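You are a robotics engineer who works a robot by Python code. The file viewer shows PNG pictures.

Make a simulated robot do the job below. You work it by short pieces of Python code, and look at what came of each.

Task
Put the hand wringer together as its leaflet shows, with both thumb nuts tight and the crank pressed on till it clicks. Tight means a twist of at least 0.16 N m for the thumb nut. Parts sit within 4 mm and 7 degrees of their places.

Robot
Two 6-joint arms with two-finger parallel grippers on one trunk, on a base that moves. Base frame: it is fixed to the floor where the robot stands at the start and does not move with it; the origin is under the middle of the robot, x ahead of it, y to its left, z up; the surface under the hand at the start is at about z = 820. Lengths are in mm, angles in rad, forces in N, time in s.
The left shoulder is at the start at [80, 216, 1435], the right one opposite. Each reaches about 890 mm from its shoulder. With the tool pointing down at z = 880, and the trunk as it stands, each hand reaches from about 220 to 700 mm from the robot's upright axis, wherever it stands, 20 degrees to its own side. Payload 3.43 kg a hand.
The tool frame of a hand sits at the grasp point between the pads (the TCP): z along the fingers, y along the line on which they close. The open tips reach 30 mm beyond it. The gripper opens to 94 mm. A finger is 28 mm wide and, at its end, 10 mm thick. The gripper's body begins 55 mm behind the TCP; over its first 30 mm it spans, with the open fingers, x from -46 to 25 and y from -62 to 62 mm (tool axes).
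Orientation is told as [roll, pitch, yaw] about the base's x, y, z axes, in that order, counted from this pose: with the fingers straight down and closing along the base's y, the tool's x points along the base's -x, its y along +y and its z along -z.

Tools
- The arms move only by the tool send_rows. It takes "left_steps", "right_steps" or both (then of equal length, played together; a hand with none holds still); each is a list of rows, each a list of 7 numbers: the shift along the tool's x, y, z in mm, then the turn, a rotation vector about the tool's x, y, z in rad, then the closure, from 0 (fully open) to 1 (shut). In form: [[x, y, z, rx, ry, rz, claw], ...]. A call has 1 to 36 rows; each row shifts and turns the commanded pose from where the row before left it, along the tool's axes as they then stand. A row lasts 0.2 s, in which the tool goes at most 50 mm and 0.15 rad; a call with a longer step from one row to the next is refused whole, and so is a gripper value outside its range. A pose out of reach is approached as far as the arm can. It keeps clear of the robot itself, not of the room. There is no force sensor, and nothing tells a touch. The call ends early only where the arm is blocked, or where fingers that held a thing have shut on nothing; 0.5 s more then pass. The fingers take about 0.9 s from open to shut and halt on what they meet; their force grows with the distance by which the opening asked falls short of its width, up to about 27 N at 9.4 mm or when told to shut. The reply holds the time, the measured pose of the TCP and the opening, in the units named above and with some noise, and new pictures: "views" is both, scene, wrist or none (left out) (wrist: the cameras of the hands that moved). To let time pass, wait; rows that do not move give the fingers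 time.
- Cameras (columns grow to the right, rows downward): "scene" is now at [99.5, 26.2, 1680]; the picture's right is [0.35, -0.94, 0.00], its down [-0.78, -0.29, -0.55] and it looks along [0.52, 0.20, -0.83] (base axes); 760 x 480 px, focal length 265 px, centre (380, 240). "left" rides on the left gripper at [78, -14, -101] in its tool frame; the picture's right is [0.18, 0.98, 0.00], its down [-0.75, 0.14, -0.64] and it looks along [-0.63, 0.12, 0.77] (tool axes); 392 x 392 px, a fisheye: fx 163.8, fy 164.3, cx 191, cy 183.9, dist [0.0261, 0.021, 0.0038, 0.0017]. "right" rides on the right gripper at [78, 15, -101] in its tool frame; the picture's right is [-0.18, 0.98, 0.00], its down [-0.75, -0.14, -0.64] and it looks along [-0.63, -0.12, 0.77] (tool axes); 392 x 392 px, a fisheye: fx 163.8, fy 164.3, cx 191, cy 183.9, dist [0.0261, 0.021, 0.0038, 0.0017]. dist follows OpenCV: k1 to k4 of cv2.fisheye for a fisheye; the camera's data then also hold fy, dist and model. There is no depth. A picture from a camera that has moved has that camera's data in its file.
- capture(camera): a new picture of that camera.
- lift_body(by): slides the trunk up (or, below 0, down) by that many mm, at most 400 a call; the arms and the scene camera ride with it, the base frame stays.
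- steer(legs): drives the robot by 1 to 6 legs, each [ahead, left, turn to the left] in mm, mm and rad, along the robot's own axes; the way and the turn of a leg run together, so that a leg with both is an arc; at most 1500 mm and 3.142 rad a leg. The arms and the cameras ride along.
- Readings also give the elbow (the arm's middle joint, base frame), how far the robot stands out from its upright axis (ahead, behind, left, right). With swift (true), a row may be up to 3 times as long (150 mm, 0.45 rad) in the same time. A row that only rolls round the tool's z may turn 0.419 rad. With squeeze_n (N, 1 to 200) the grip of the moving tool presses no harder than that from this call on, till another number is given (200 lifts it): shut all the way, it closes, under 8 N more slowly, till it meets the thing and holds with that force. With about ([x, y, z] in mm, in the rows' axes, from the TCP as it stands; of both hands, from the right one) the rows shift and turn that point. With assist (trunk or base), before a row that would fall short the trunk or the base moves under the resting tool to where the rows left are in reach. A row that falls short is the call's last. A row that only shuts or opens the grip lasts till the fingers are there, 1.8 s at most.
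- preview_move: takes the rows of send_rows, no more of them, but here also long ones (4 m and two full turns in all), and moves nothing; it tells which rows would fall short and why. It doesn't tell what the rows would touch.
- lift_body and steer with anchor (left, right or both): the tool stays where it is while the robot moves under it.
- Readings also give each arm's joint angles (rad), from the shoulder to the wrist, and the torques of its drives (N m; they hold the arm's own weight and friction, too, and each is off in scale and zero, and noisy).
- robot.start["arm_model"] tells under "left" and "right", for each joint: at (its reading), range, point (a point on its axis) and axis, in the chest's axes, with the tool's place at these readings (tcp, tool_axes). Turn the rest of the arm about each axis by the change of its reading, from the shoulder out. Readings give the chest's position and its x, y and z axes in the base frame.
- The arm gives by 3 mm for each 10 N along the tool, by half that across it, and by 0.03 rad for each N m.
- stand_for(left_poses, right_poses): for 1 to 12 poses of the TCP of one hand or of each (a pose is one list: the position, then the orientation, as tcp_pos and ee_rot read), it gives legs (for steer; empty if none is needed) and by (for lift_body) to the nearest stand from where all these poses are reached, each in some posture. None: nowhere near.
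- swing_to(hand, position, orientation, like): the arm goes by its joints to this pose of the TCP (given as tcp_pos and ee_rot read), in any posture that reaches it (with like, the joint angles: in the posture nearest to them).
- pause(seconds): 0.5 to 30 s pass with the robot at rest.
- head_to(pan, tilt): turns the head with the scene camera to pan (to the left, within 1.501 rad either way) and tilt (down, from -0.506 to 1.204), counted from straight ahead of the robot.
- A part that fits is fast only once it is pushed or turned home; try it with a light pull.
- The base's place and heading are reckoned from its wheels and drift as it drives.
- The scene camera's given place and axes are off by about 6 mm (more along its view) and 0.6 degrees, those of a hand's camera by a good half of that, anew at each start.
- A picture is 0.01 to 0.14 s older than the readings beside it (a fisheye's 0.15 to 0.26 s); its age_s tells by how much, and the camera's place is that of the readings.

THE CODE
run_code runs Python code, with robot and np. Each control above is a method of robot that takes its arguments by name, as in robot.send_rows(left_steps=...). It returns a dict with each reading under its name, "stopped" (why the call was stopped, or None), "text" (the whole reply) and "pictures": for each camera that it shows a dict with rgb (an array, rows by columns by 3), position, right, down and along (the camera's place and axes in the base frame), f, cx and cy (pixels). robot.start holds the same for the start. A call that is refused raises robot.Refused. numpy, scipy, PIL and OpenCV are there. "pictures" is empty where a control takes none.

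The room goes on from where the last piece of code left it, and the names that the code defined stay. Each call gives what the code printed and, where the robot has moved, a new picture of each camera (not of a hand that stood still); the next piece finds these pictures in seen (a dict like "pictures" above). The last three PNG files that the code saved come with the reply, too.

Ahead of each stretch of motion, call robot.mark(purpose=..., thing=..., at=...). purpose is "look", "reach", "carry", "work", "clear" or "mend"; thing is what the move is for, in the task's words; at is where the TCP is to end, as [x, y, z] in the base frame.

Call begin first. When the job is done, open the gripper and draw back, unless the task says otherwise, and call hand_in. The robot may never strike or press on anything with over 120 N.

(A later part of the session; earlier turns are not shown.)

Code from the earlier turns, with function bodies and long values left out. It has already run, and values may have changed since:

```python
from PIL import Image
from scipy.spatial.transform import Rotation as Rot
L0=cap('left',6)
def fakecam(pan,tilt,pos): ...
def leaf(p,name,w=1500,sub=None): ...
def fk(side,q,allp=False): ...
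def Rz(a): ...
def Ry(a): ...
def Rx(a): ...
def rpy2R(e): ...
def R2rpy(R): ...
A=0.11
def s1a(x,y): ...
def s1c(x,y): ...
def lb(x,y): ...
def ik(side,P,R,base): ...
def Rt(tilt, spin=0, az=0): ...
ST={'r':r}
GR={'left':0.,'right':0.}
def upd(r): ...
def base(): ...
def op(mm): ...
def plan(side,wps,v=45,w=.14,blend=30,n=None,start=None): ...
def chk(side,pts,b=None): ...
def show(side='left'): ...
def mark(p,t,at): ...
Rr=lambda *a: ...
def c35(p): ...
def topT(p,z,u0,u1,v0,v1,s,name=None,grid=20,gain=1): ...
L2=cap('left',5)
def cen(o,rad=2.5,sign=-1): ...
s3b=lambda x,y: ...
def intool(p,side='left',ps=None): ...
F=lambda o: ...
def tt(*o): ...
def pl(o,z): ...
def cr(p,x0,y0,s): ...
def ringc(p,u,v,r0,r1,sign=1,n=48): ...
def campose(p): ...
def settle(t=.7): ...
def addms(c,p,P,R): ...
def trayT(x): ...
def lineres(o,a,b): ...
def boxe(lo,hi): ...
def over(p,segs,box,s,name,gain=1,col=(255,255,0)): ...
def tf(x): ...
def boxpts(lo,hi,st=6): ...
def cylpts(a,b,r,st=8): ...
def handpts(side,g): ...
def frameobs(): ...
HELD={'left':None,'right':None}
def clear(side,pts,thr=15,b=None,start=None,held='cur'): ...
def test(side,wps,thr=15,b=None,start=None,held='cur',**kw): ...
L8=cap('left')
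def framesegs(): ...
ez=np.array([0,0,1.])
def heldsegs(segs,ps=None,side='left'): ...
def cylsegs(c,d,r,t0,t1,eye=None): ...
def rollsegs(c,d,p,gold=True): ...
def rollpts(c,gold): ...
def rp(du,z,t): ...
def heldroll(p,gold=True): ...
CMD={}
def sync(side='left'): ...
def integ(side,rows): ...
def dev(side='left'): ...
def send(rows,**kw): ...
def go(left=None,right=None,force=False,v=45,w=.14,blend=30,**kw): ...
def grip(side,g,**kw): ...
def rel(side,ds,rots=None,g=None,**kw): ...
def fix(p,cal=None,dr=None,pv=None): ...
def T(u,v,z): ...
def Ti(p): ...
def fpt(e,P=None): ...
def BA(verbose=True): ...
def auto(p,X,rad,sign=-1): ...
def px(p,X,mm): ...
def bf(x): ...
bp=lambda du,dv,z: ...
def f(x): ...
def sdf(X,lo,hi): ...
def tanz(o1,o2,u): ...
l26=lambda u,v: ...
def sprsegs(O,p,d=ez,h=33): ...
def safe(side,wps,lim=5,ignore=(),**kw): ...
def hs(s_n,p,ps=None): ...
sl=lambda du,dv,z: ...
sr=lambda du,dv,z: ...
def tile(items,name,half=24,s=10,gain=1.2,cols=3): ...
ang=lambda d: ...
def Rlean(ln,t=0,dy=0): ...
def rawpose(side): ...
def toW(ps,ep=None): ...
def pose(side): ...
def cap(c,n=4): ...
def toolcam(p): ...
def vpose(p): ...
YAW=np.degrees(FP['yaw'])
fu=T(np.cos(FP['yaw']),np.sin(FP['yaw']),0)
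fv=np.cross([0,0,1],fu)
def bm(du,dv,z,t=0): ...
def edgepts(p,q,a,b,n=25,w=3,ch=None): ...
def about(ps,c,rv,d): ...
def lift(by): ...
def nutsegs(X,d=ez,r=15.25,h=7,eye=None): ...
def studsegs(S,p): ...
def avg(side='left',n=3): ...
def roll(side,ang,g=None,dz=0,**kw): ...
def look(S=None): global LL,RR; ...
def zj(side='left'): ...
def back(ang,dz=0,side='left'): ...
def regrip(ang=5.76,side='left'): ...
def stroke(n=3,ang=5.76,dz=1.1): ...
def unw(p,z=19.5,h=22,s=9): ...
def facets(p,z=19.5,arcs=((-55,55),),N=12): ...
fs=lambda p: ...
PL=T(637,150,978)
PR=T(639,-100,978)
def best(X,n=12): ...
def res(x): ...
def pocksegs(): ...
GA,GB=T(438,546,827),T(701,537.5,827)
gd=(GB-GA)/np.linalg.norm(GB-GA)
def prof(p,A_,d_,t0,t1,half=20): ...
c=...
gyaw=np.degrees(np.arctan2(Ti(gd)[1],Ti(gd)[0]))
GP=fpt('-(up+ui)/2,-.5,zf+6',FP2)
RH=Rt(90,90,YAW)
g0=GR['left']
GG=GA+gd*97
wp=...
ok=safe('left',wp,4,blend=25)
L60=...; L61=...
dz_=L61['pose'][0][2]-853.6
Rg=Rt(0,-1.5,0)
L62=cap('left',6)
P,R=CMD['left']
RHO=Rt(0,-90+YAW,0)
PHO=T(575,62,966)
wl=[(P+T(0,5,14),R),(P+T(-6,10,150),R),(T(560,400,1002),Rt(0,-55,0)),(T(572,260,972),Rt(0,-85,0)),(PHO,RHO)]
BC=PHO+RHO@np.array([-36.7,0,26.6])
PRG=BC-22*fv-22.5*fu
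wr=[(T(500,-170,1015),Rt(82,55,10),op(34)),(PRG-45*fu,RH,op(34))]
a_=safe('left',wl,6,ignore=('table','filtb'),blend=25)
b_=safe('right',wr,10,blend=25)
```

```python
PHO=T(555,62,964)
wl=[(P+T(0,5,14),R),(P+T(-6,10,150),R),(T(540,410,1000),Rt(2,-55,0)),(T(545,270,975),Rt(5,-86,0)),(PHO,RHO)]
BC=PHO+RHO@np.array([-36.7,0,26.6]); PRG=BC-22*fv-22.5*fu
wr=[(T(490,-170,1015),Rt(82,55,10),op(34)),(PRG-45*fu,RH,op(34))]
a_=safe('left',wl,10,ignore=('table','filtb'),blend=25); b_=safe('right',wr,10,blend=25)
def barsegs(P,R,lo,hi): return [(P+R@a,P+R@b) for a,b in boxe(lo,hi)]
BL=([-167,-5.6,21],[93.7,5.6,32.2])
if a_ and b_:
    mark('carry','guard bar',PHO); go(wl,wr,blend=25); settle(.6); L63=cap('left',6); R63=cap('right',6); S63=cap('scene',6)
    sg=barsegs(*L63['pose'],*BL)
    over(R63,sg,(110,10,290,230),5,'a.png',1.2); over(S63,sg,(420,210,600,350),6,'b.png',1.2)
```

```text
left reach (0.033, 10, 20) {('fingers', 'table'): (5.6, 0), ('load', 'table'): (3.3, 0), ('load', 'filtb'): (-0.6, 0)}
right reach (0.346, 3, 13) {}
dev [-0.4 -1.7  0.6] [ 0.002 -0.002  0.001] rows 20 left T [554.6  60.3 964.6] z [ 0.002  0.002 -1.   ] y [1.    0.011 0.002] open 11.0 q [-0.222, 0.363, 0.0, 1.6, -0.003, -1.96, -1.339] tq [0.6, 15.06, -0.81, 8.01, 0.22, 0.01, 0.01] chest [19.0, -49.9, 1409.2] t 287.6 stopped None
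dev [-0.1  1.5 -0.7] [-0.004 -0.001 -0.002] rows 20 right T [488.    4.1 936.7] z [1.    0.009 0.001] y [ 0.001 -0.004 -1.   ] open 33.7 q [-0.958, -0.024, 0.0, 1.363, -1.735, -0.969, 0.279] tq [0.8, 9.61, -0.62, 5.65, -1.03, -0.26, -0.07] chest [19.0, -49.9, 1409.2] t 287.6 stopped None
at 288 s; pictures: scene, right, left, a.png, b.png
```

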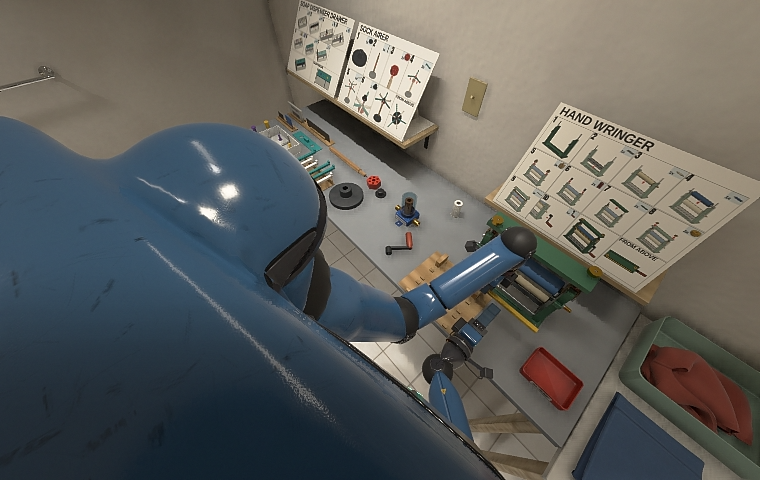

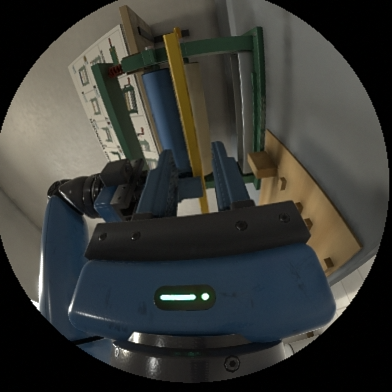

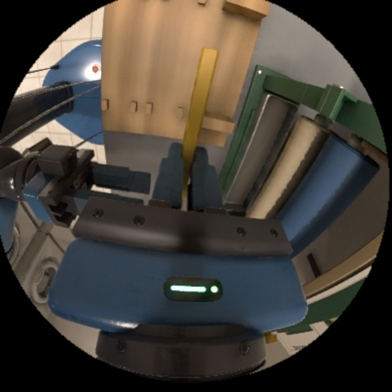

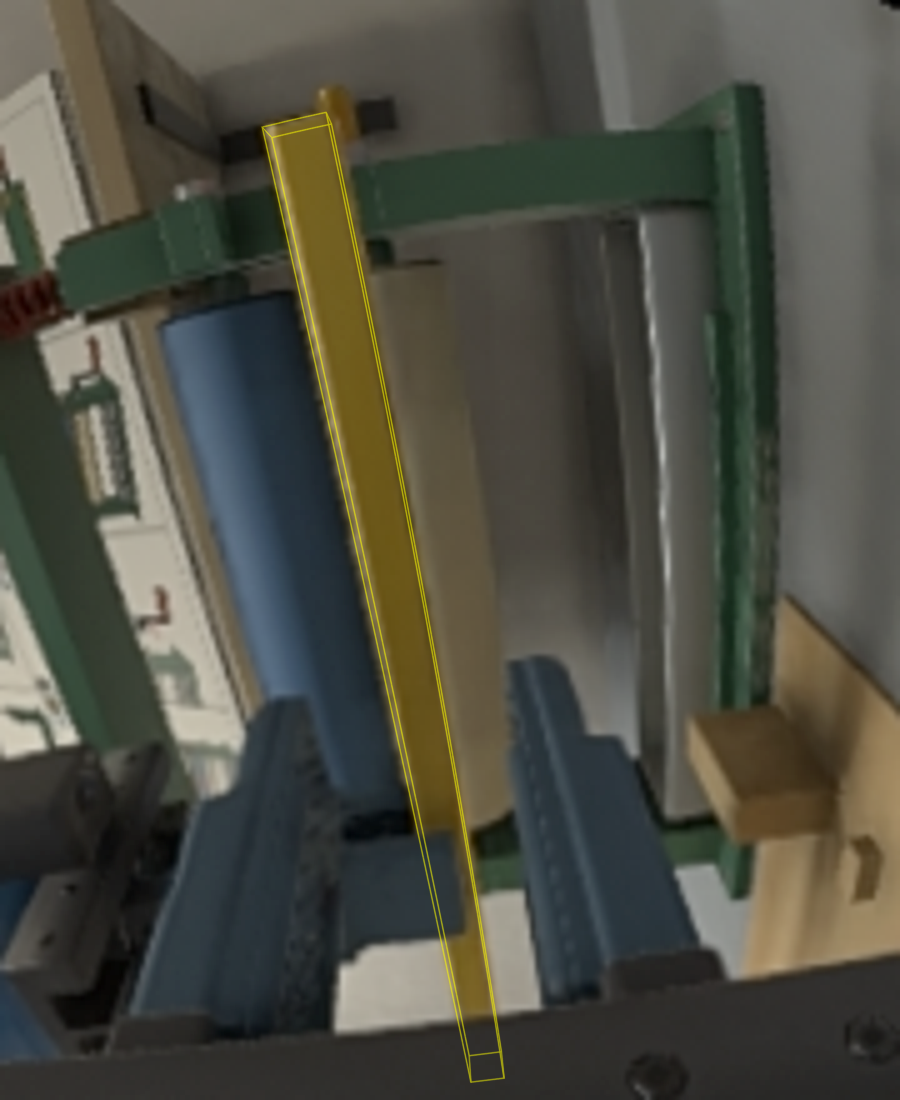

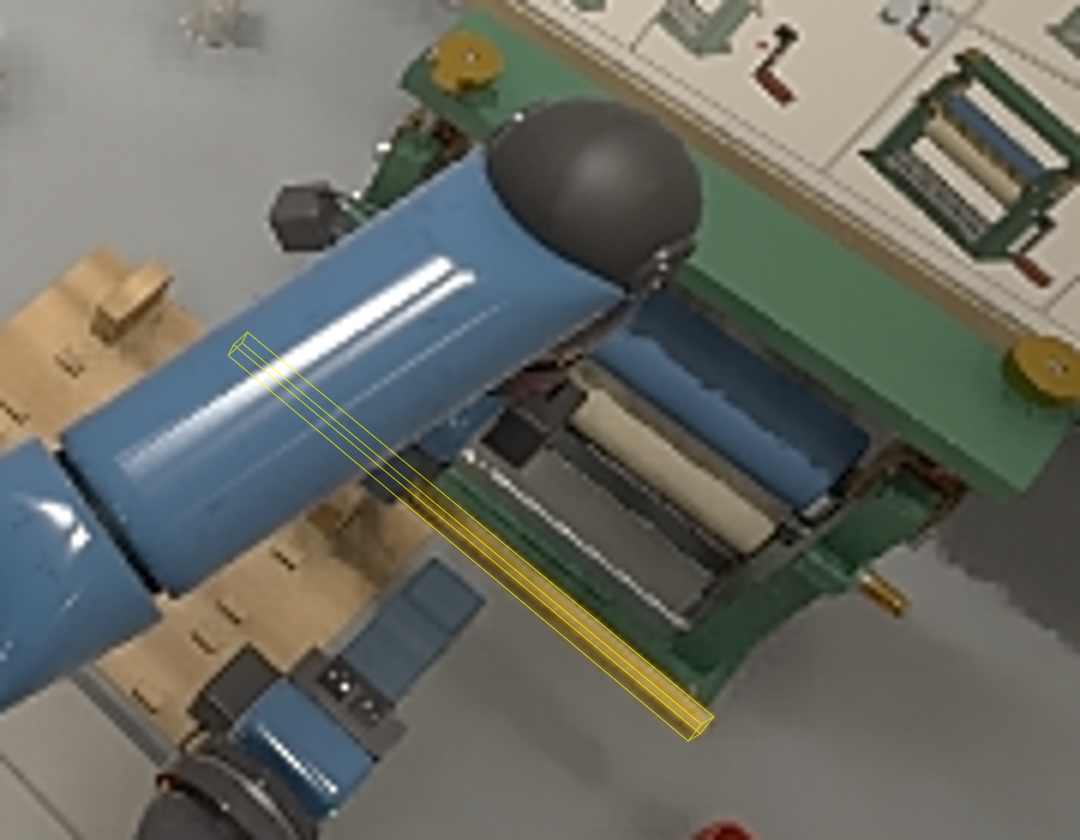

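```python
Pl,Rl=L63['pose']; Pr,Rr=R63['pose']; B0=Pl+Rl@np.array([-167,0,26.6]); bd=Rl[:,0]
for t0,t1 in ((5,30),(40,70),(90,125)):
    ss,pr,el=prof(R63,B0-5.6*fu,bd,t0,t1,12); g_=np.gradient(pr[:,0]-pr[:,2]); print(round(np.degrees(el)),np.round([c(g_),c(-g_)],2))
zc=(B0+108*bd)[2]+(c(g_)+c(-g_))/2; print(zc,Ti(Pr))
d=45*fu+(zc-Pr[2])*ez; print(d)
mark('reach','guard bar',CMD['right'][0]+d)
go(right=[(CMD['right'][0]+d,RH,op(26))],v=25)
grip('right',1.0,squeeze_n=200); show('left')
```

```text
-5 [-7.15  5.37]
-5 [-6.4   5.68]
-5 [-6.51  5.92]
937.4499905206754 [488.997   3.853 936.311]
[44.674  5.405  1.139]
dev [ 0.9  1.  -1.4] [-0.002 -0.001  0.   ] rows 3 right T [534.    4.  937.1] z [1.    0.011 0.001] y [ 0.001 -0.002 -1.   ] open 24.8 q [-0.855, 0.058, 0.0, 1.272, -1.78, -0.871, 0.316] tq [0.3, 11.25, -0.73, 5.7, -1.1, -0.37, -0.04] chest [18.9, -49.9, 1409.2] t 289.5 stopped None
dev [ 0.4  2.5 -0.6] [-0.002 -0.001  0.   ] rows 1 right T [533.6   5.6 937.9] z [1.    0.011 0.001] y [ 0.001 -0.002 -1.   ] open 10.9 q [-0.855, 0.056, 0.0, 1.274, -1.777, -0.869, 0.314] tq [0.47, 11.6, -0.59, 5.3, -1.04, -0.39, -0.01] chest [19.0, -49.9, 1409.2] t 290.1 stopped None
left T [554.5  60.2 964.5] z [ 0.002  0.002 -1.   ] y [1.    0.011 0.002] open 11.0 q [-0.222, 0.361, 0.0, 1.6, -0.003, -1.96, -1.339] tq [0.79, 14.96, -0.63, 8.1, 0.09, -0.08, 0.07] chest [19.0, -49.9, 1409.2] t 290.1 stopped None
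at 290 s; pictures: scene, right
```

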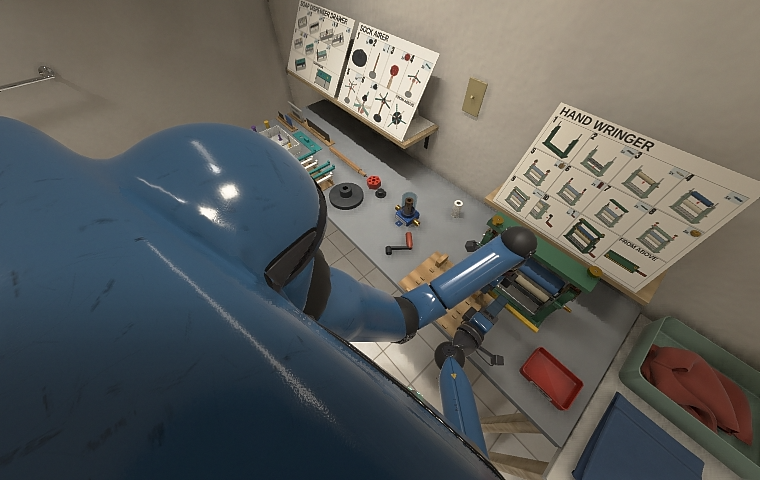

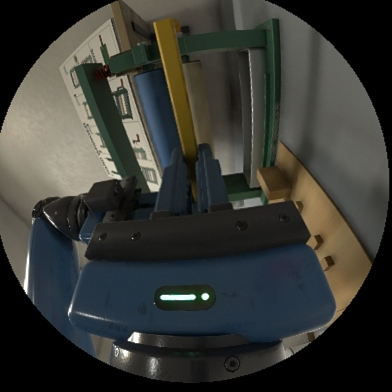

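```python
settle(.5); R64=cap('right',6); L64=cap('left',6)
names=[k for k,v in globals().items() if isinstance(v,dict) and 'rgb' in v and 'cam' in v and k[0] in 'LRS' and k[1:].isdigit()]
CH=T(476,395,832); CM=T(520,385,832)
o=best(CH,12); print([(k,d.tolist()) for _,k,d in o]); tile([(globals()[k],CM,[]) for _,k,_ in o],'a.png',56,3.5,1.6,4)
TIP=T(676.5,-130,935); o2=[x for x in best(TIP,20) if int(x[1][1:])>=14][:12]; print([(k,d.tolist()) for _,k,d in o2]); tile([(globals()[k],TIP,[]) for _,k,_ in o2],'b.png',20,9,1.3,4)
```

```text
[('L61', [-20.0, 138.0, 164.0]), ('L60', [-19.0, 138.0, 216.0]), ('L0', [-2.0, -78.0, 271.0]), ('L8', [99.0, -225.0, 177.0]), ('L7', [99.0, -227.0, 218.0]), ('L2', [225.0, -72.0, 302.0]), ('L1', [97.0, -134.0, 397.0]), ('L46', [102.0, -257.0, 386.0]), ('L50', [277.0, -60.0, 407.0]), ('L45', [257.0, -251.0, 386.0]), ('L35', [75.0, -322.0, 412.0]), ('L44', [258.0, -252.0, 393.0])]
[('L27', [-112.0, 18.0, 183.0]), ('L28', [-114.0, 18.0, 183.0]), ('R21', [-133.0, 41.0, 176.0]), ('R20', [-133.0, 42.0, 177.0]), ('L17', [-43.0, 80.0, 218.0]), ('R19', [-134.0, 42.0, 198.0]), ('L26', [-115.0, 18.0, 222.0]), ('R64', [-244.0, 57.0, -10.0]), ('R63', [-288.0, 56.0, -11.0]), ('L54', [27.0, 107.0, 277.0]), ('L53', [80.0, -2.0, 314.0]), ('L39', [10.0, 160.0, 313.0])]
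at 291 s; pictures: scene, a.png, b.png
```

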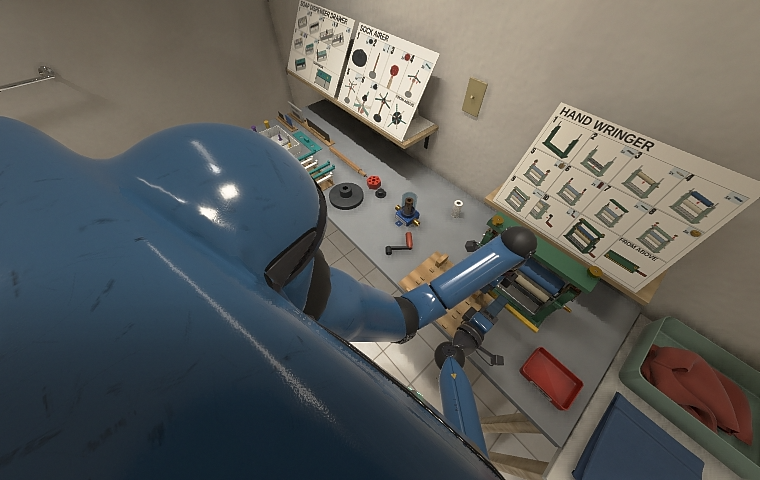

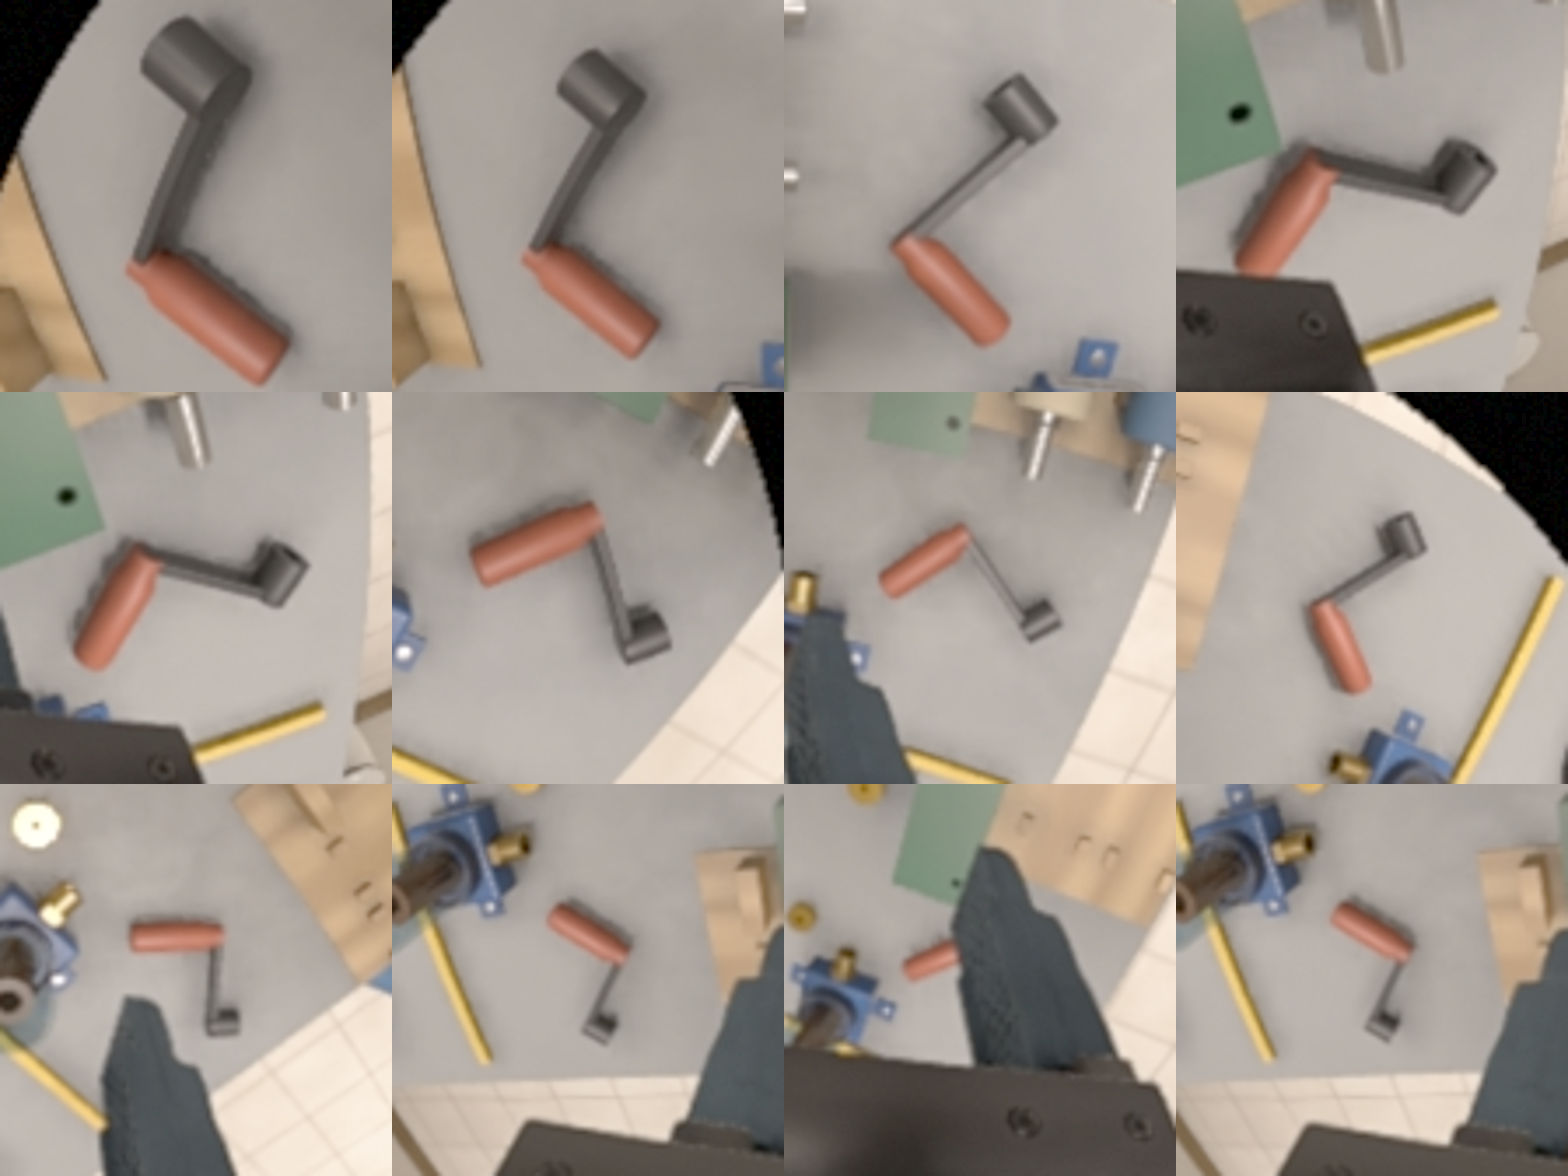

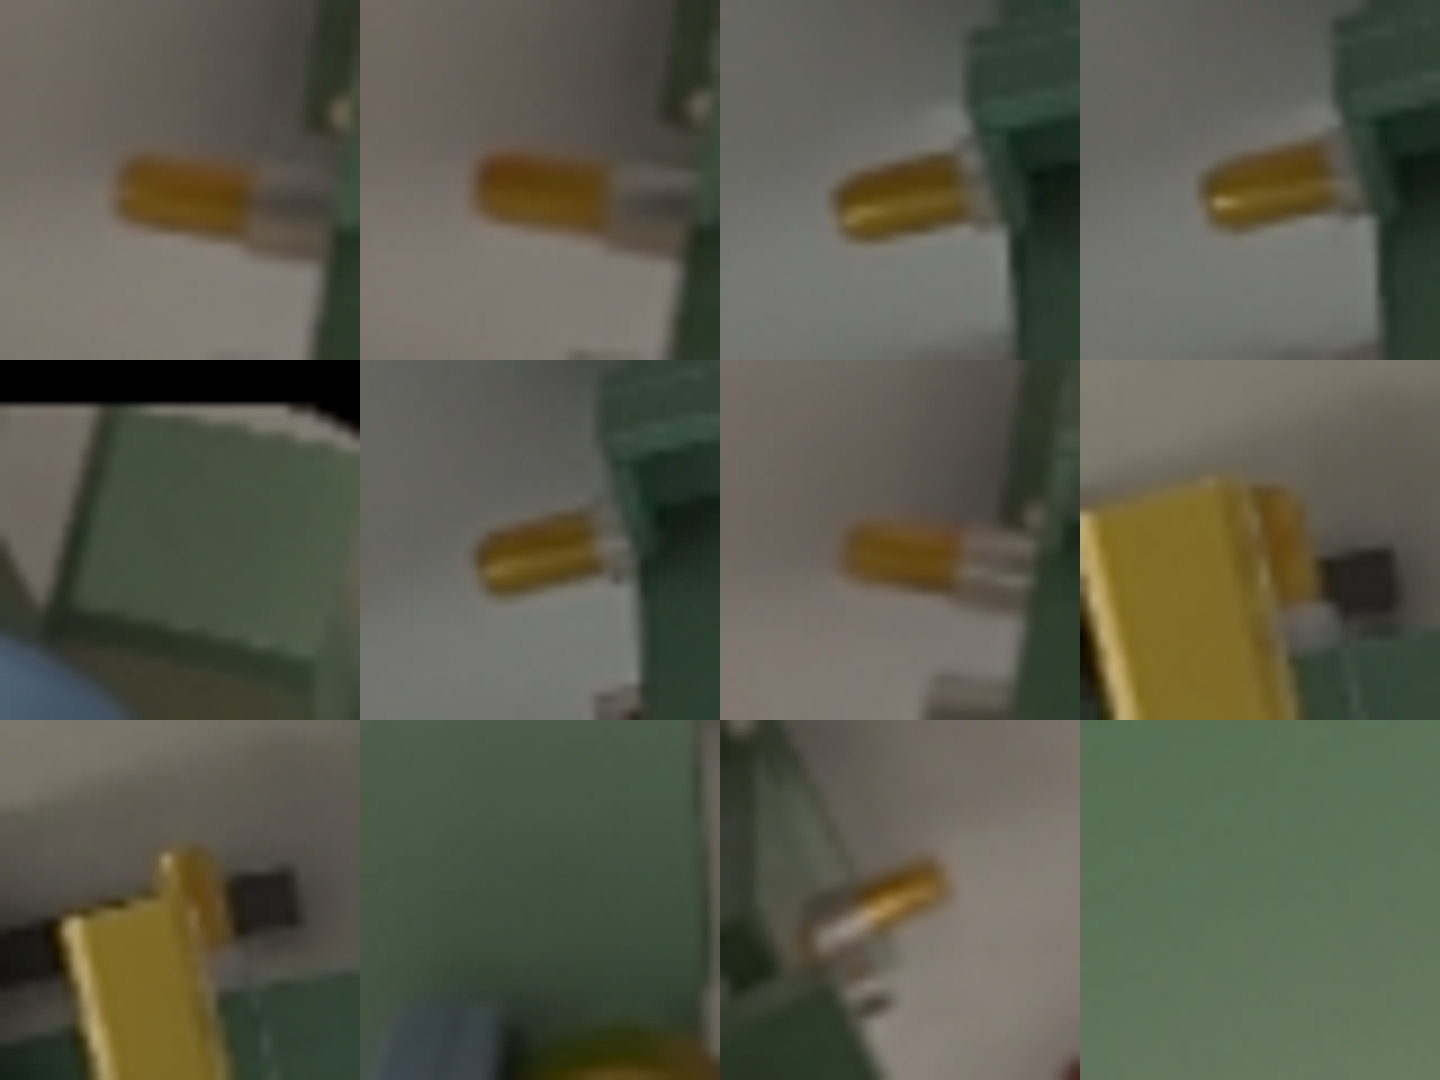

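```python
CK=dict(rh=10.3,lh=24,ta=6,wa=14,Rc=85,rg=10.5,lg=68)
def ckframe(x):  # origin: centre of the hub's back face; X: bore direction; Y: along the arm; Z
    return T(*x[:3]),Rz(A+np.radians(x[3]))@Ry(np.radians(x[4]))@Rx(np.radians(x[5]))
def cksegs(O,M,p,K=None):
    K=K or CK; e=fix(p)['position']; a=M[:,0]; hc=O+K['Rc']*M[:,1]
    return cylsegs(O,a,K['rh'],0,K['lh'],e)+cylsegs(O,a,5,K['lh'],K['lh'])[:1]+barsegs(O,M,[0,8,-K['wa']/2],[K['ta'],K['Rc'],K['wa']/2])+cylsegs(hc,a,K['rg'],-10,K['ta']-K['lg'],e)
def cksdf(X,K):
    def cyl(x,r_,x0,x1,r): 
        a=np.maximum(x0-x,x-x1); b=r_-r; return np.minimum(np.maximum(a,b),0)+np.hypot(np.maximum(a,0),np.maximum(b,0))
    x=X[...,0]; h=cyl(x,np.hypot(X[...,1],X[...,2]),0,K['lh'],K['rh'])
    q=np.abs(X-[K['ta']/2,K['Rc']/2,0])-[K['ta']/2,K['Rc']/2,K['wa']/2]; ar=np.linalg.norm(np.maximum(q,0),axis=-1)+np.minimum(q.max(-1),0)
    g=cyl(x,np.hypot(X[...,1]-K['Rc'],X[...,2]),K['ta']-K['lg'],K['ta'],np.interp(x,[-9,-1],[K['rg'],K['wa']/2]))
    return np.minimum(np.minimum(h,ar),g)
x0=np.array([481,405,831.5,-129,0,0.]); O,M=ckframe(x0)
tile([(p,CM,cksegs(O,M,p)) for p in (L61,L60,L0,L8,L2,L62)],'a.png',60,4.3,1.5,3)
```

```text
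at 291 s; pictures: a.png
```

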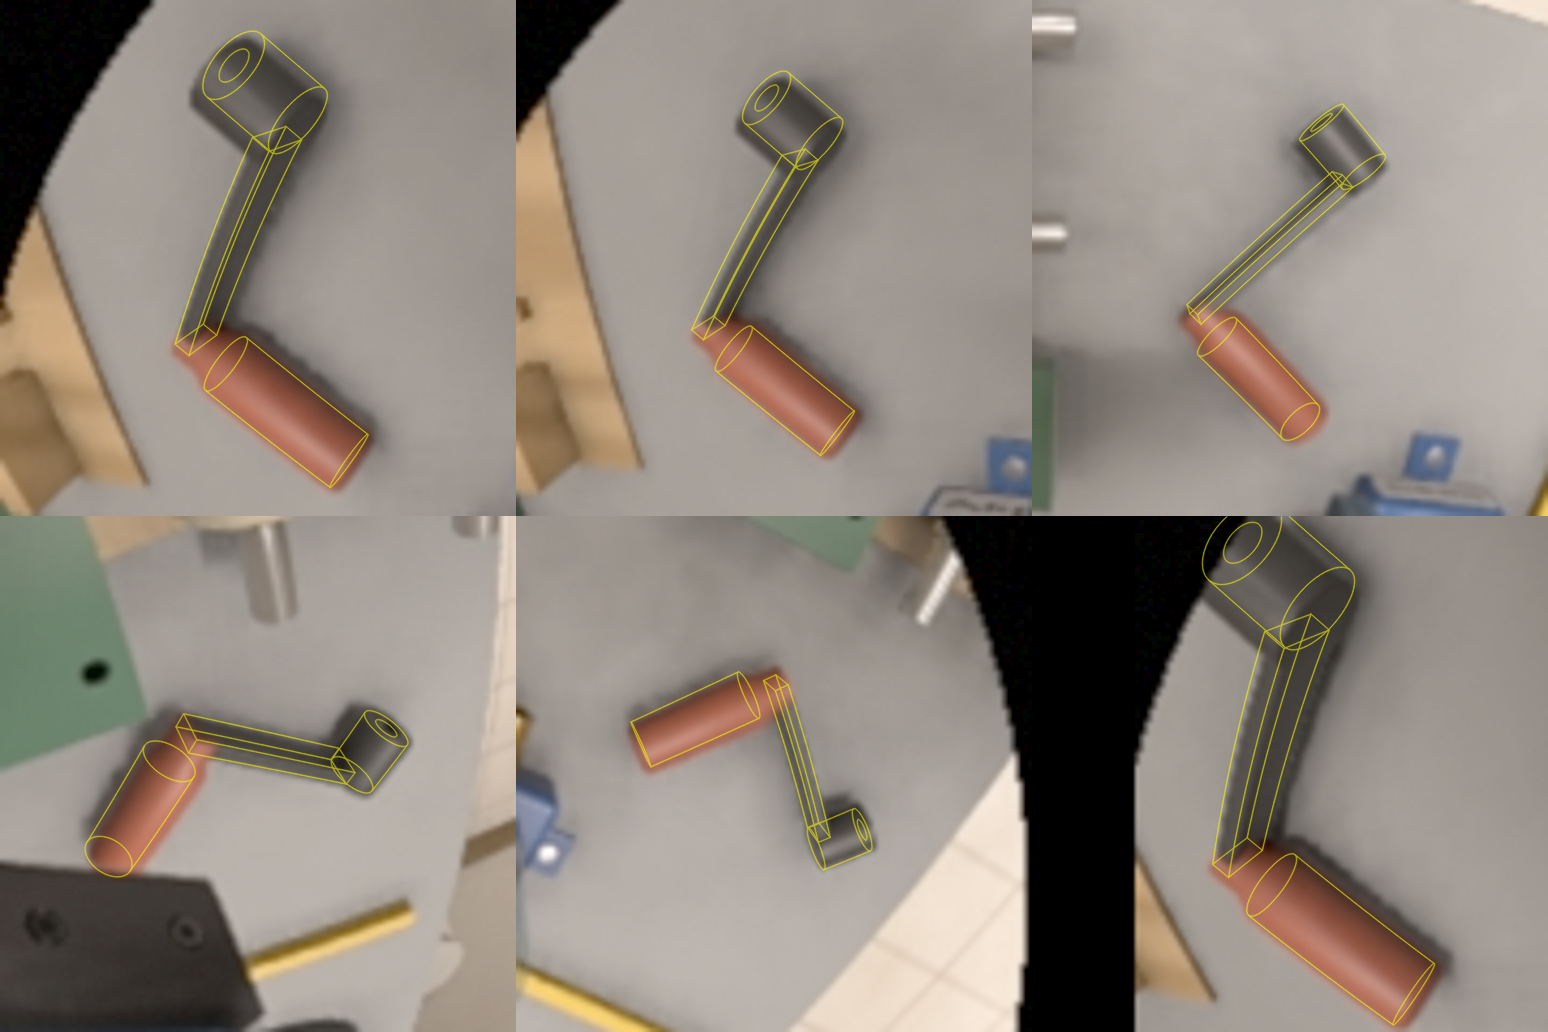

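```python
Pl,Rl=L64['pose']; Pr,Rr=R64['pose']; BL=([-166.3,-6,20.8],[93.7,6,32.8])
eL=Pl+Rl@np.array([93.7,0,26.8]); eR=Pl+Rl@np.array([-166.3,0,26.8]); print(Rr.T@(eL-Pr),Rr.T@(eR-Pr))
sg=barsegs(Pl,Rl,*BL)+pocksegs()
tile([(L64,eL,sg),(L64,PL,sg),(R64,eR,sg),(R64,PR,sg),(L64,eL,[]),(L64,PL,[]),(R64,eR,[]),(R64,PR,[])],'a.png',19,10,1.5,4)
b=base(); O,M=ckframe(x0)
for ph in (0,10,15,25):
    Rp=Rt(ph,0,-39); Rf=Rt(90-ph,0,YAW); Pf=T(676.5,-140.5,935)-Rf@np.array([25.5,0,18]); Pp=O+3*M[:,0]-Rp@np.array([25.5,0,18])
    print(ph,'pick',ik('left',Pp,Rp,b)[0][:2],'place',ik('left',Pf,Rf,b)[0][:2],ik('left',Pf-40*fv,Rf,b)[0][1],clear('left',[(Pf,Rf,op(6))],40,b,(Pf-40*fv,Rf),None))
```

```text
[-148.037   -0.586   21.329] [111.961   0.113  21.734]
0 pick (array([ 0.504,  0.304,  0.   ,  1.32 , -0.   , -1.623, -1.183]), np.float64(0.3837032706167778)) place (array([-0.704,  0.423,  0.   ,  0.832, -1.914, -0.771,  2.033]), np.float64(0.7972161290831937)) 0.5575058716706434 {('body', 'pocketR'): (25.1, 0), ('cam', 'table'): (34.5, 0), ('cam', 'scrap'): (6.5, 0), ('fingers', 'blockR'): (16.8, 0), ('fingers', 'axleR'): (-5.6, 0), ('fingers', 'postR'): (23.8, 0), ('fingers', 'prongNR'): (13.9, 0), ('fingers', 'prongFR'): (19.2, 0), ('fingers', 'pocketR'): (10.1, 0)}
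10 pick (array([ 0.585,  0.263,  0.   ,  1.381,  0.166, -1.591, -1.256]), np.float64(0.41656156640435604)) place (array([-0.693,  0.39 ,  0.   ,  1.013, -1.499, -0.694,  1.624]), np.float64(0.9784635636644645)) 0.8037963084472262 {('body', 'prongNR'): (30.6, 0), ('body', 'pocketR'): (16.4, 0), ('cam', 'scrap'): (26.1, 0), ('fingers', 'blockR'): (13.5, 0), ('fingers', 'axleR'): (-7.2, 0), ('fingers', 'postR'): (24.8, 0), ('fingers', 'prongNR'): (13.9, 0), ('fingers', 'prongFR'): (18.0, 0), ('fingers', 'pocketR'): (10.1, 0), ('body', 'blue'): (37.2, 0)}
15 pick (array([ 0.626,  0.247,  0.   ,  1.397,  0.252, -1.574, -1.296]), np.float64(0.4332116183652335)) place (array([-0.685,  0.39 ,  0.   ,  1.073, -1.292, -0.7  ,  1.426]), np.float64(1.037867853878725)) 0.8753003879523045 {('body', 'prongNR'): (23.2, 0), ('body', 'pocketR'): (12.6, 0), ('body', 'blockR'): (34.8, 0), ('cam', 'scrap'): (36.6, 0), ('fingers', 'blockR'): (11.5, 0), ('fingers', 'axleR'): (-7.5, 0), ('body', 'blue'): (31.7, 0), ('fingers', 'postR'): (24.9, 0), ('fingers', 'prongNR'): (13.9, 0), ('fingers', 'prongFR'): (16.0, 0), ('fingers', 'pocketR'): (10.1, 0)}
25 pick (array([ 0.711,  0.223,  0.   ,  1.401,  0.429, -1.544, -1.384]), np.float64(0.4635835262506256)) place (array([-0.662,  0.415,  0.   ,  1.144, -0.938, -0.777,  1.097]), np.float64(1.1094133635862682)) 0.9583637721059342 {('body', 'prongNR'): (10.0, 0), ('body', 'pocketR'): (6.4, 0), ('body', 'blue'): (21.4, 0), ('body', 'blockR'): (19.3, 0), ('body', 'pegR'): (27.0, 0), ('body', 'beam'): (29.6, 0), ('fingers', 'blockR'): (7.4, 0), ('fingers', 'axleR'): (-7.3, 0), ('fingers', 'prongNR'): (13.9, 0), ('fingers', 'prongFR'): (13.7, 0), ('fingers', 'pocketR'): (10.1, 0), ('fingers', 'postR'): (23.3, 0), ('fingers', 'pegR'): (38.1, 0)}
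at 291 s; pictures: a.png
```

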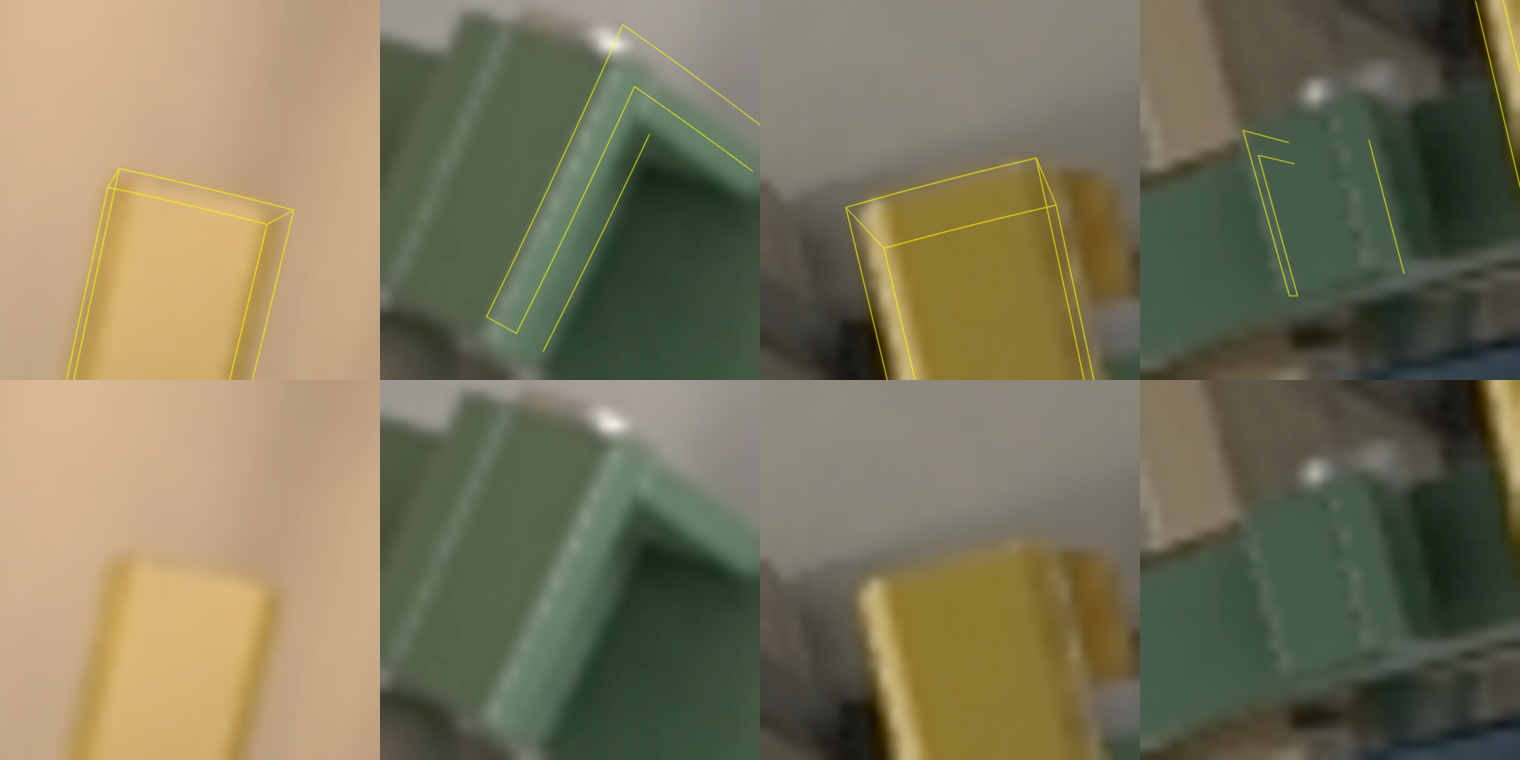

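```python
BT=np.array([-18.0,0,21.5]); BR=([-148,-6,15.5],[112,6,27.5]); HELD['left']=None; HELD['right']=boxpts(*BR,6)
def gpose(du,dv_,dz,tl,dvn=np.zeros(3)):
    R_=Rot.from_rotvec(fu*np.radians(tl)).as_matrix()@RH; return GP+du*fu+dv_*fv+dz*ez-R_@BT-dvn,R_
ph=12; Rp=Rt(ph,0,-39); Pp=O+3*M[:,0]-Rp@np.array([26,0,18.5]); print(Ti(Pp))
P,R=CMD['left']; g0=GR['left']; GR['left']=op(36)
wl=[(P+T(0,8,20),Rt(5,-90,0),op(36)),(T(535,200,990),Rt(14,-62,-10)),(T(495,350,945),Rt(ph,-10,-35),op(30)),(Pp+45*ez,Rp,op(26))]
rl,pl_=plan('left',wl,start=CMD['left'],blend=15); a_=safe('left',wl,10,blend=15); GR['left']=g0
pre=gpose(-3,2,17,1.2,R64['pose'][0]-R64['cmd'][0])
wr=[(pre[0]-35*fu,pre[1]),pre]; rr,pr_=plan('right',wr,v=25,start=CMD['right'],blend=15); b_=safe('right',wr,1,ignore=('pocketL','pocketR'),v=25,blend=15)
print([Ti(x[0]).round() for x in pl_[:7]],len(rl),len(rr))
if a_ and b_:
    k=5; rr=[[0,0,0,0,0,0,1.0]]*k+rr; N=max(len(rl),len(rr)); rl+=[[0,0,0,0,0,0,rl[-1][6]]]*(N-len(rl)); rr+=[[0,0,0,0,0,0,1.0]]*(N-len(rr))
    mark('clear','guard bar',wl[0][0]); grip('left',op(36))
    mark('carry','guard bar',gpose(0,0,0,0)[0]); send({'left':rl,'right':rr}); settle(.6)
    R65=cap('right',6); S65=cap('scene',6); L65=cap('left',6)
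    sg=barsegs(*R65['pose'],*BR)+pocksegs(); U=8*ez
    tile([(R65,PR+U,sg),(S65,PR+U,sg),(S65,PL+U,sg),(R65,PR+U,[]),(S65,PR+U,[]),(S65,PL+U,[])],'a.png',26,9,1.5,3)
```

```text
[495.887 389.084 855.001]
left reach (0.056, 0, 10) {}
right reach (1.028, 0, 6) {('load', 'pocketL'): (5.1, 4), ('load', 'pocketR'): (0.2, 5), ('fingers', 'blue'): (7.7, 5), ('load', 'prongNL'): (4.5, 5), ('load', 'prongNR'): (4.5, 5), ('load', 'blue'): (9.5, 5), ('load', 'blockL'): (16.7, 5), ('load', 'blockR'): (16.2, 5), ('load', 'studL'): (19.4, 5)}
[array([555.,  69., 978.]), array([550., 105., 986.]), array([543., 147., 988.]), array([537., 188., 989.]), array([527., 228., 981.]), array([517., 268., 970.]), array([506., 307., 958.])] 10 6
dev [-0.2 -1.6  0.7] [-0.003 -0.     0.004] rows 1 left T [554.8  60.4 964.7] z [ 0.    -0.003 -1.   ] y [1.    0.014 0.   ] open 35.5 q [-0.22, 0.365, 0.0, 1.597, 0.002, -1.962, -1.339] tq [0.49, 16.35, -0.82, 7.91, 0.13, -0.05, 0.11] chest [19.0, -49.9, 1409.2] t 291.6 stopped None
dev [-1.5 -1.7  0.3] [ 0.002 -0.004  0.002] rows 11 left T [494.4 387.4 900.3] z [ 0.165 -0.129 -0.978] y [0.628 0.778 0.004] open 26.3 q [0.597, 0.25, 0.0, 1.543, 0.202, -1.724, -1.239] tq [0.44, 13.28, -0.65, 7.76, 0.32, 0.05, 0.09] chest [18.8, -49.7, 1409.2] t 294.3 stopped None
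dev [-0.8  1.2 -1.8] [ 0.     0.003 -0.003] rows 11 right T [613.3   7.3 996.7] z [ 1.     0.008 -0.003] y [-0.003  0.021 -1.   ] open 10.9 q [-0.712, 0.182, 0.0, 1.312, -1.653, -0.707, 0.133] tq [0.61, 14.13, -0.83, 6.41, -1.07, -0.05, -0.01] chest [18.8, -49.7, 1409.2] t 294.3 stopped None
at 295 s; pictures: scene, right, left, a.png
```

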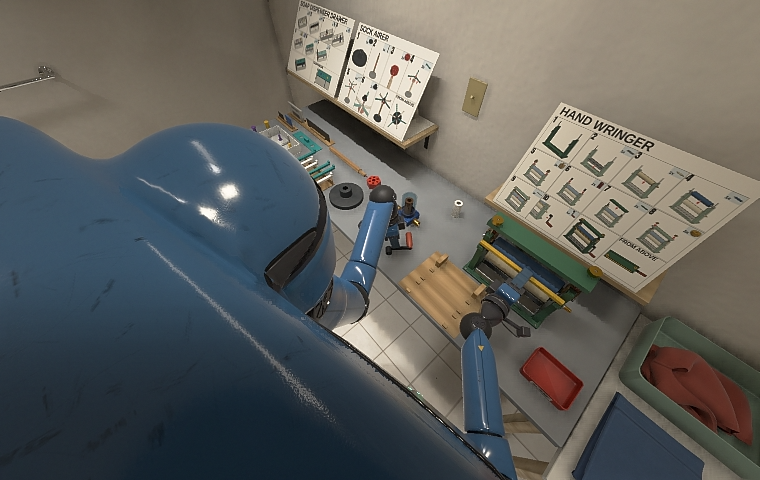

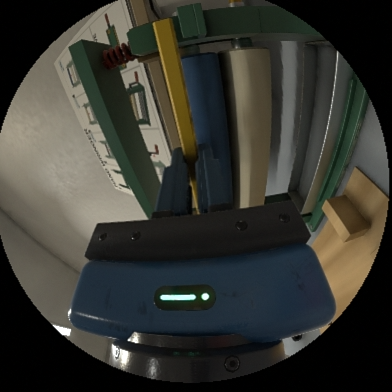

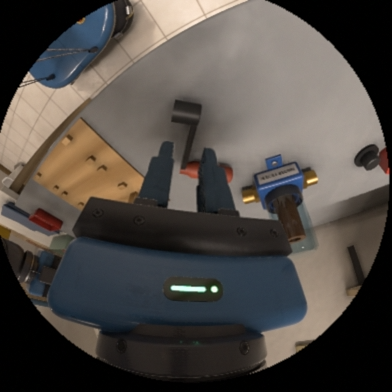

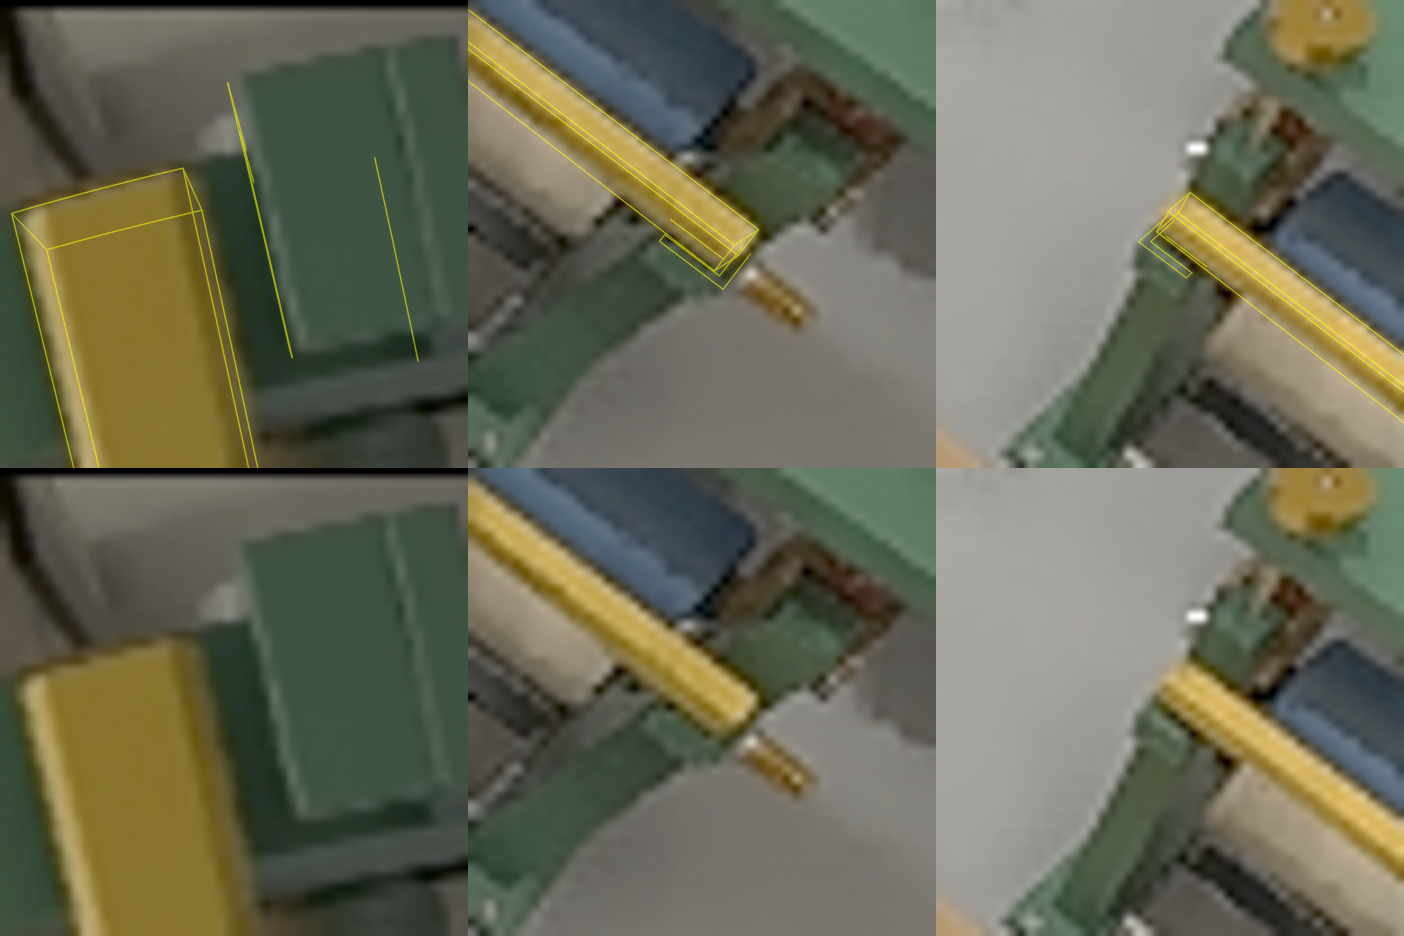

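```python
dvn=R65['pose'][0]-R65['cmd'][0]; print(Ti(dvn))
go(right=[gpose(1.4,1.2,15,1.2,dvn),gpose(1.4,1.0,8.2,1.2,dvn)],v=5,blend=1); avg('right',1)
R66=cap('right',6); S66=cap('scene',6); sg=barsegs(*R66['pose'],*BR)+pocksegs()
tile([(R66,PR+U,sg),(S66,PR+U,sg),(S66,PL+U,sg),(R66,PR+U,[]),(S66,PR+U,[]),(S66,PL+U,[])],'a.png',26,9,1.5,3)
```

```text
[-0.189  1.488 -1.833]
dev [ 0.4  1.6 -1.2] [-0.002  0.003 -0.003] rows 4 right T [619.4   7.4 989.4] z [ 1.     0.008 -0.003] y [-0.003  0.019 -1.   ] open 10.9 q [-0.705, 0.201, 0.0, 1.265, -1.691, -0.702, 0.178] tq [0.79, 14.94, -0.58, 6.27, -0.94, -0.11, -0.02] chest [19.0, -49.7, 1409.2] t 296.1 stopped None
cmd [618.9   5.8 990.6] dev [ 0.52  1.56 -0.95] [-0.002  0.003 -0.003] tq [ 0.19 14.5  -0.7   6.05 -0.95 -0.21 -0.01] open 10.9 q6 0.178 t 296.6
at 297 s; pictures: scene, right, a.png
```

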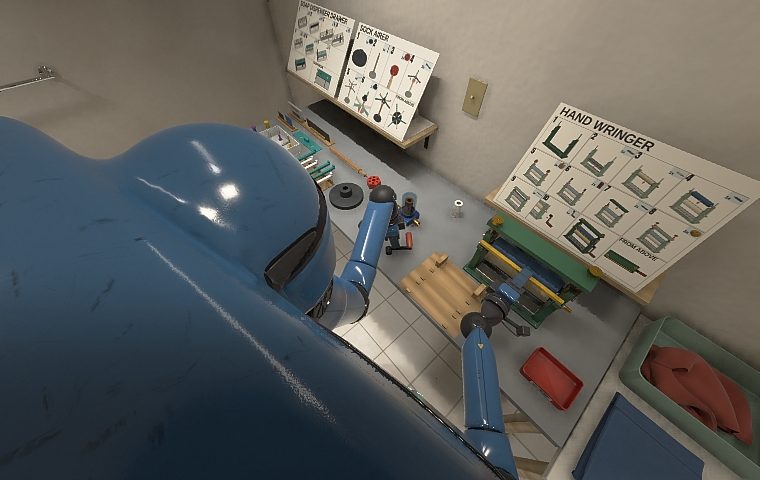

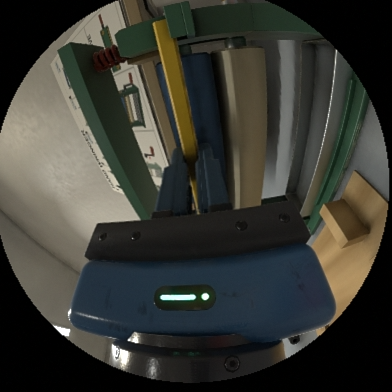

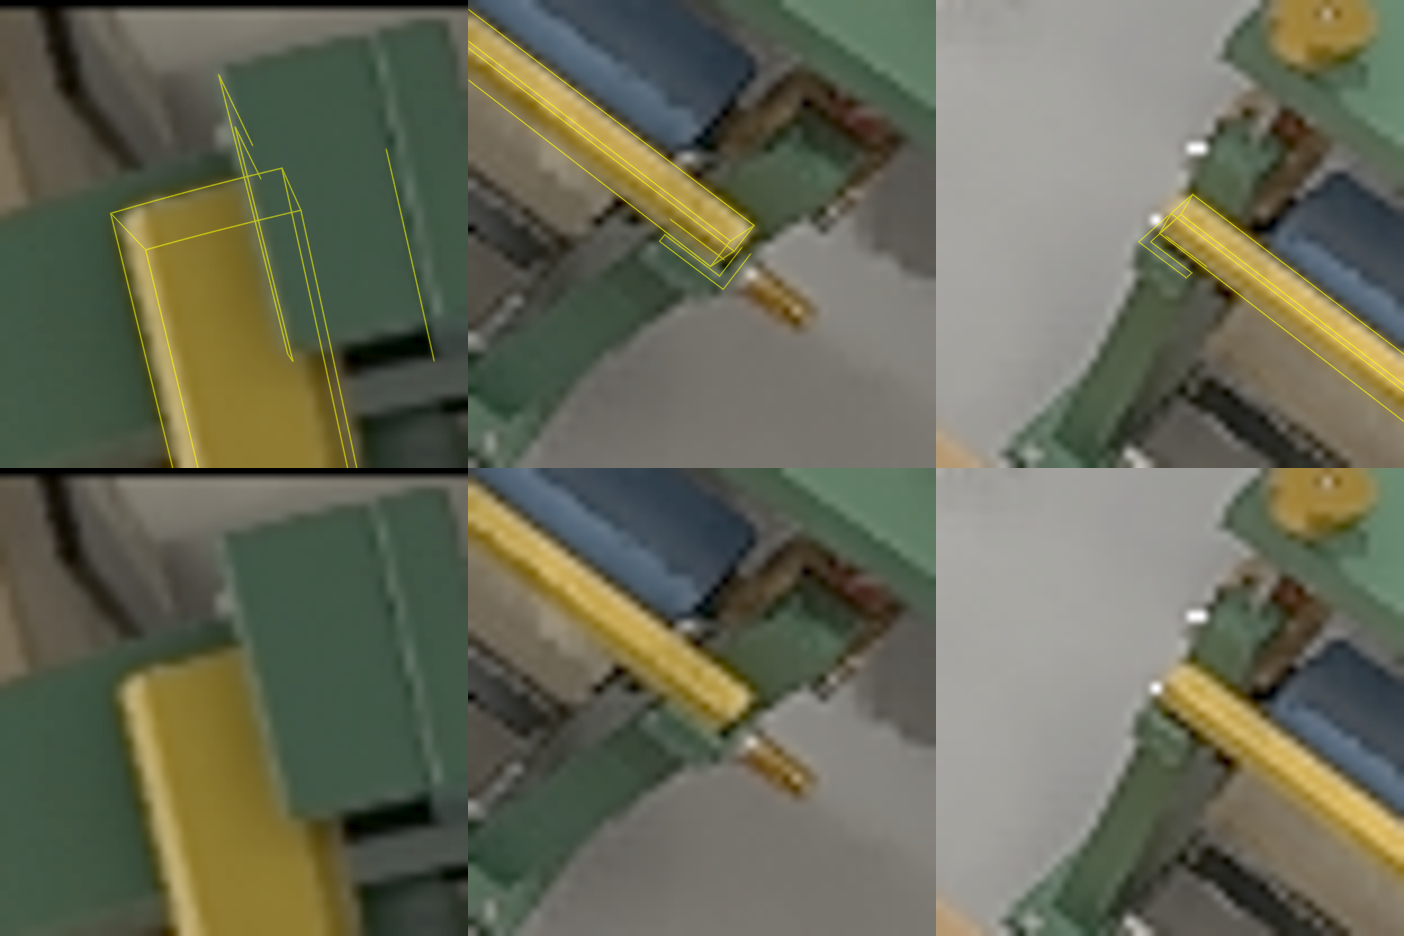

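```python
go(right=[gpose(1.6,-1.9,7.8,1.2,dvn),gpose(1.6,-1.8,2.5,0,dvn),gpose(1.2,-1.4,-.6,0,dvn)],v=3,blend=.3); avg('right',1)
R67=cap('right',6); S67=cap('scene',6); sg=barsegs(*R67['pose'],*BR)+pocksegs()
tile([(R67,PR+U,sg),(S67,PR+U,sg),(S67,PL+U,sg),(R67,PR+U,[]),(S67,PR+U,[]),(S67,PL+U,[])],'a.png',26,9,1.5,3)
```

```text
dev [ 0.8  1.2 -0.4] [ 0.    -0.002 -0.001] rows 5 right T [619.6   4.7 981.7] z [1.    0.01  0.002] y [ 0.002  0.    -1.   ] open 10.9 q [-0.702, 0.202, 0.0, 1.23, -1.738, -0.705, 0.218] tq [0.4, 14.64, -0.41, 5.46, -0.91, -0.11, 0.01] chest [18.9, -49.8, 1409.2] t 297.8 stopped None
cmd [618.8   3.4 982.1] dev [ 0.9   1.22 -0.43] [ 0.    -0.002 -0.001] tq [ 0.37 14.15 -0.48  5.88 -0.84 -0.2   0.05] open 10.9 q6 0.218 t 298.3
at 298 s; pictures: scene, right, a.png
```

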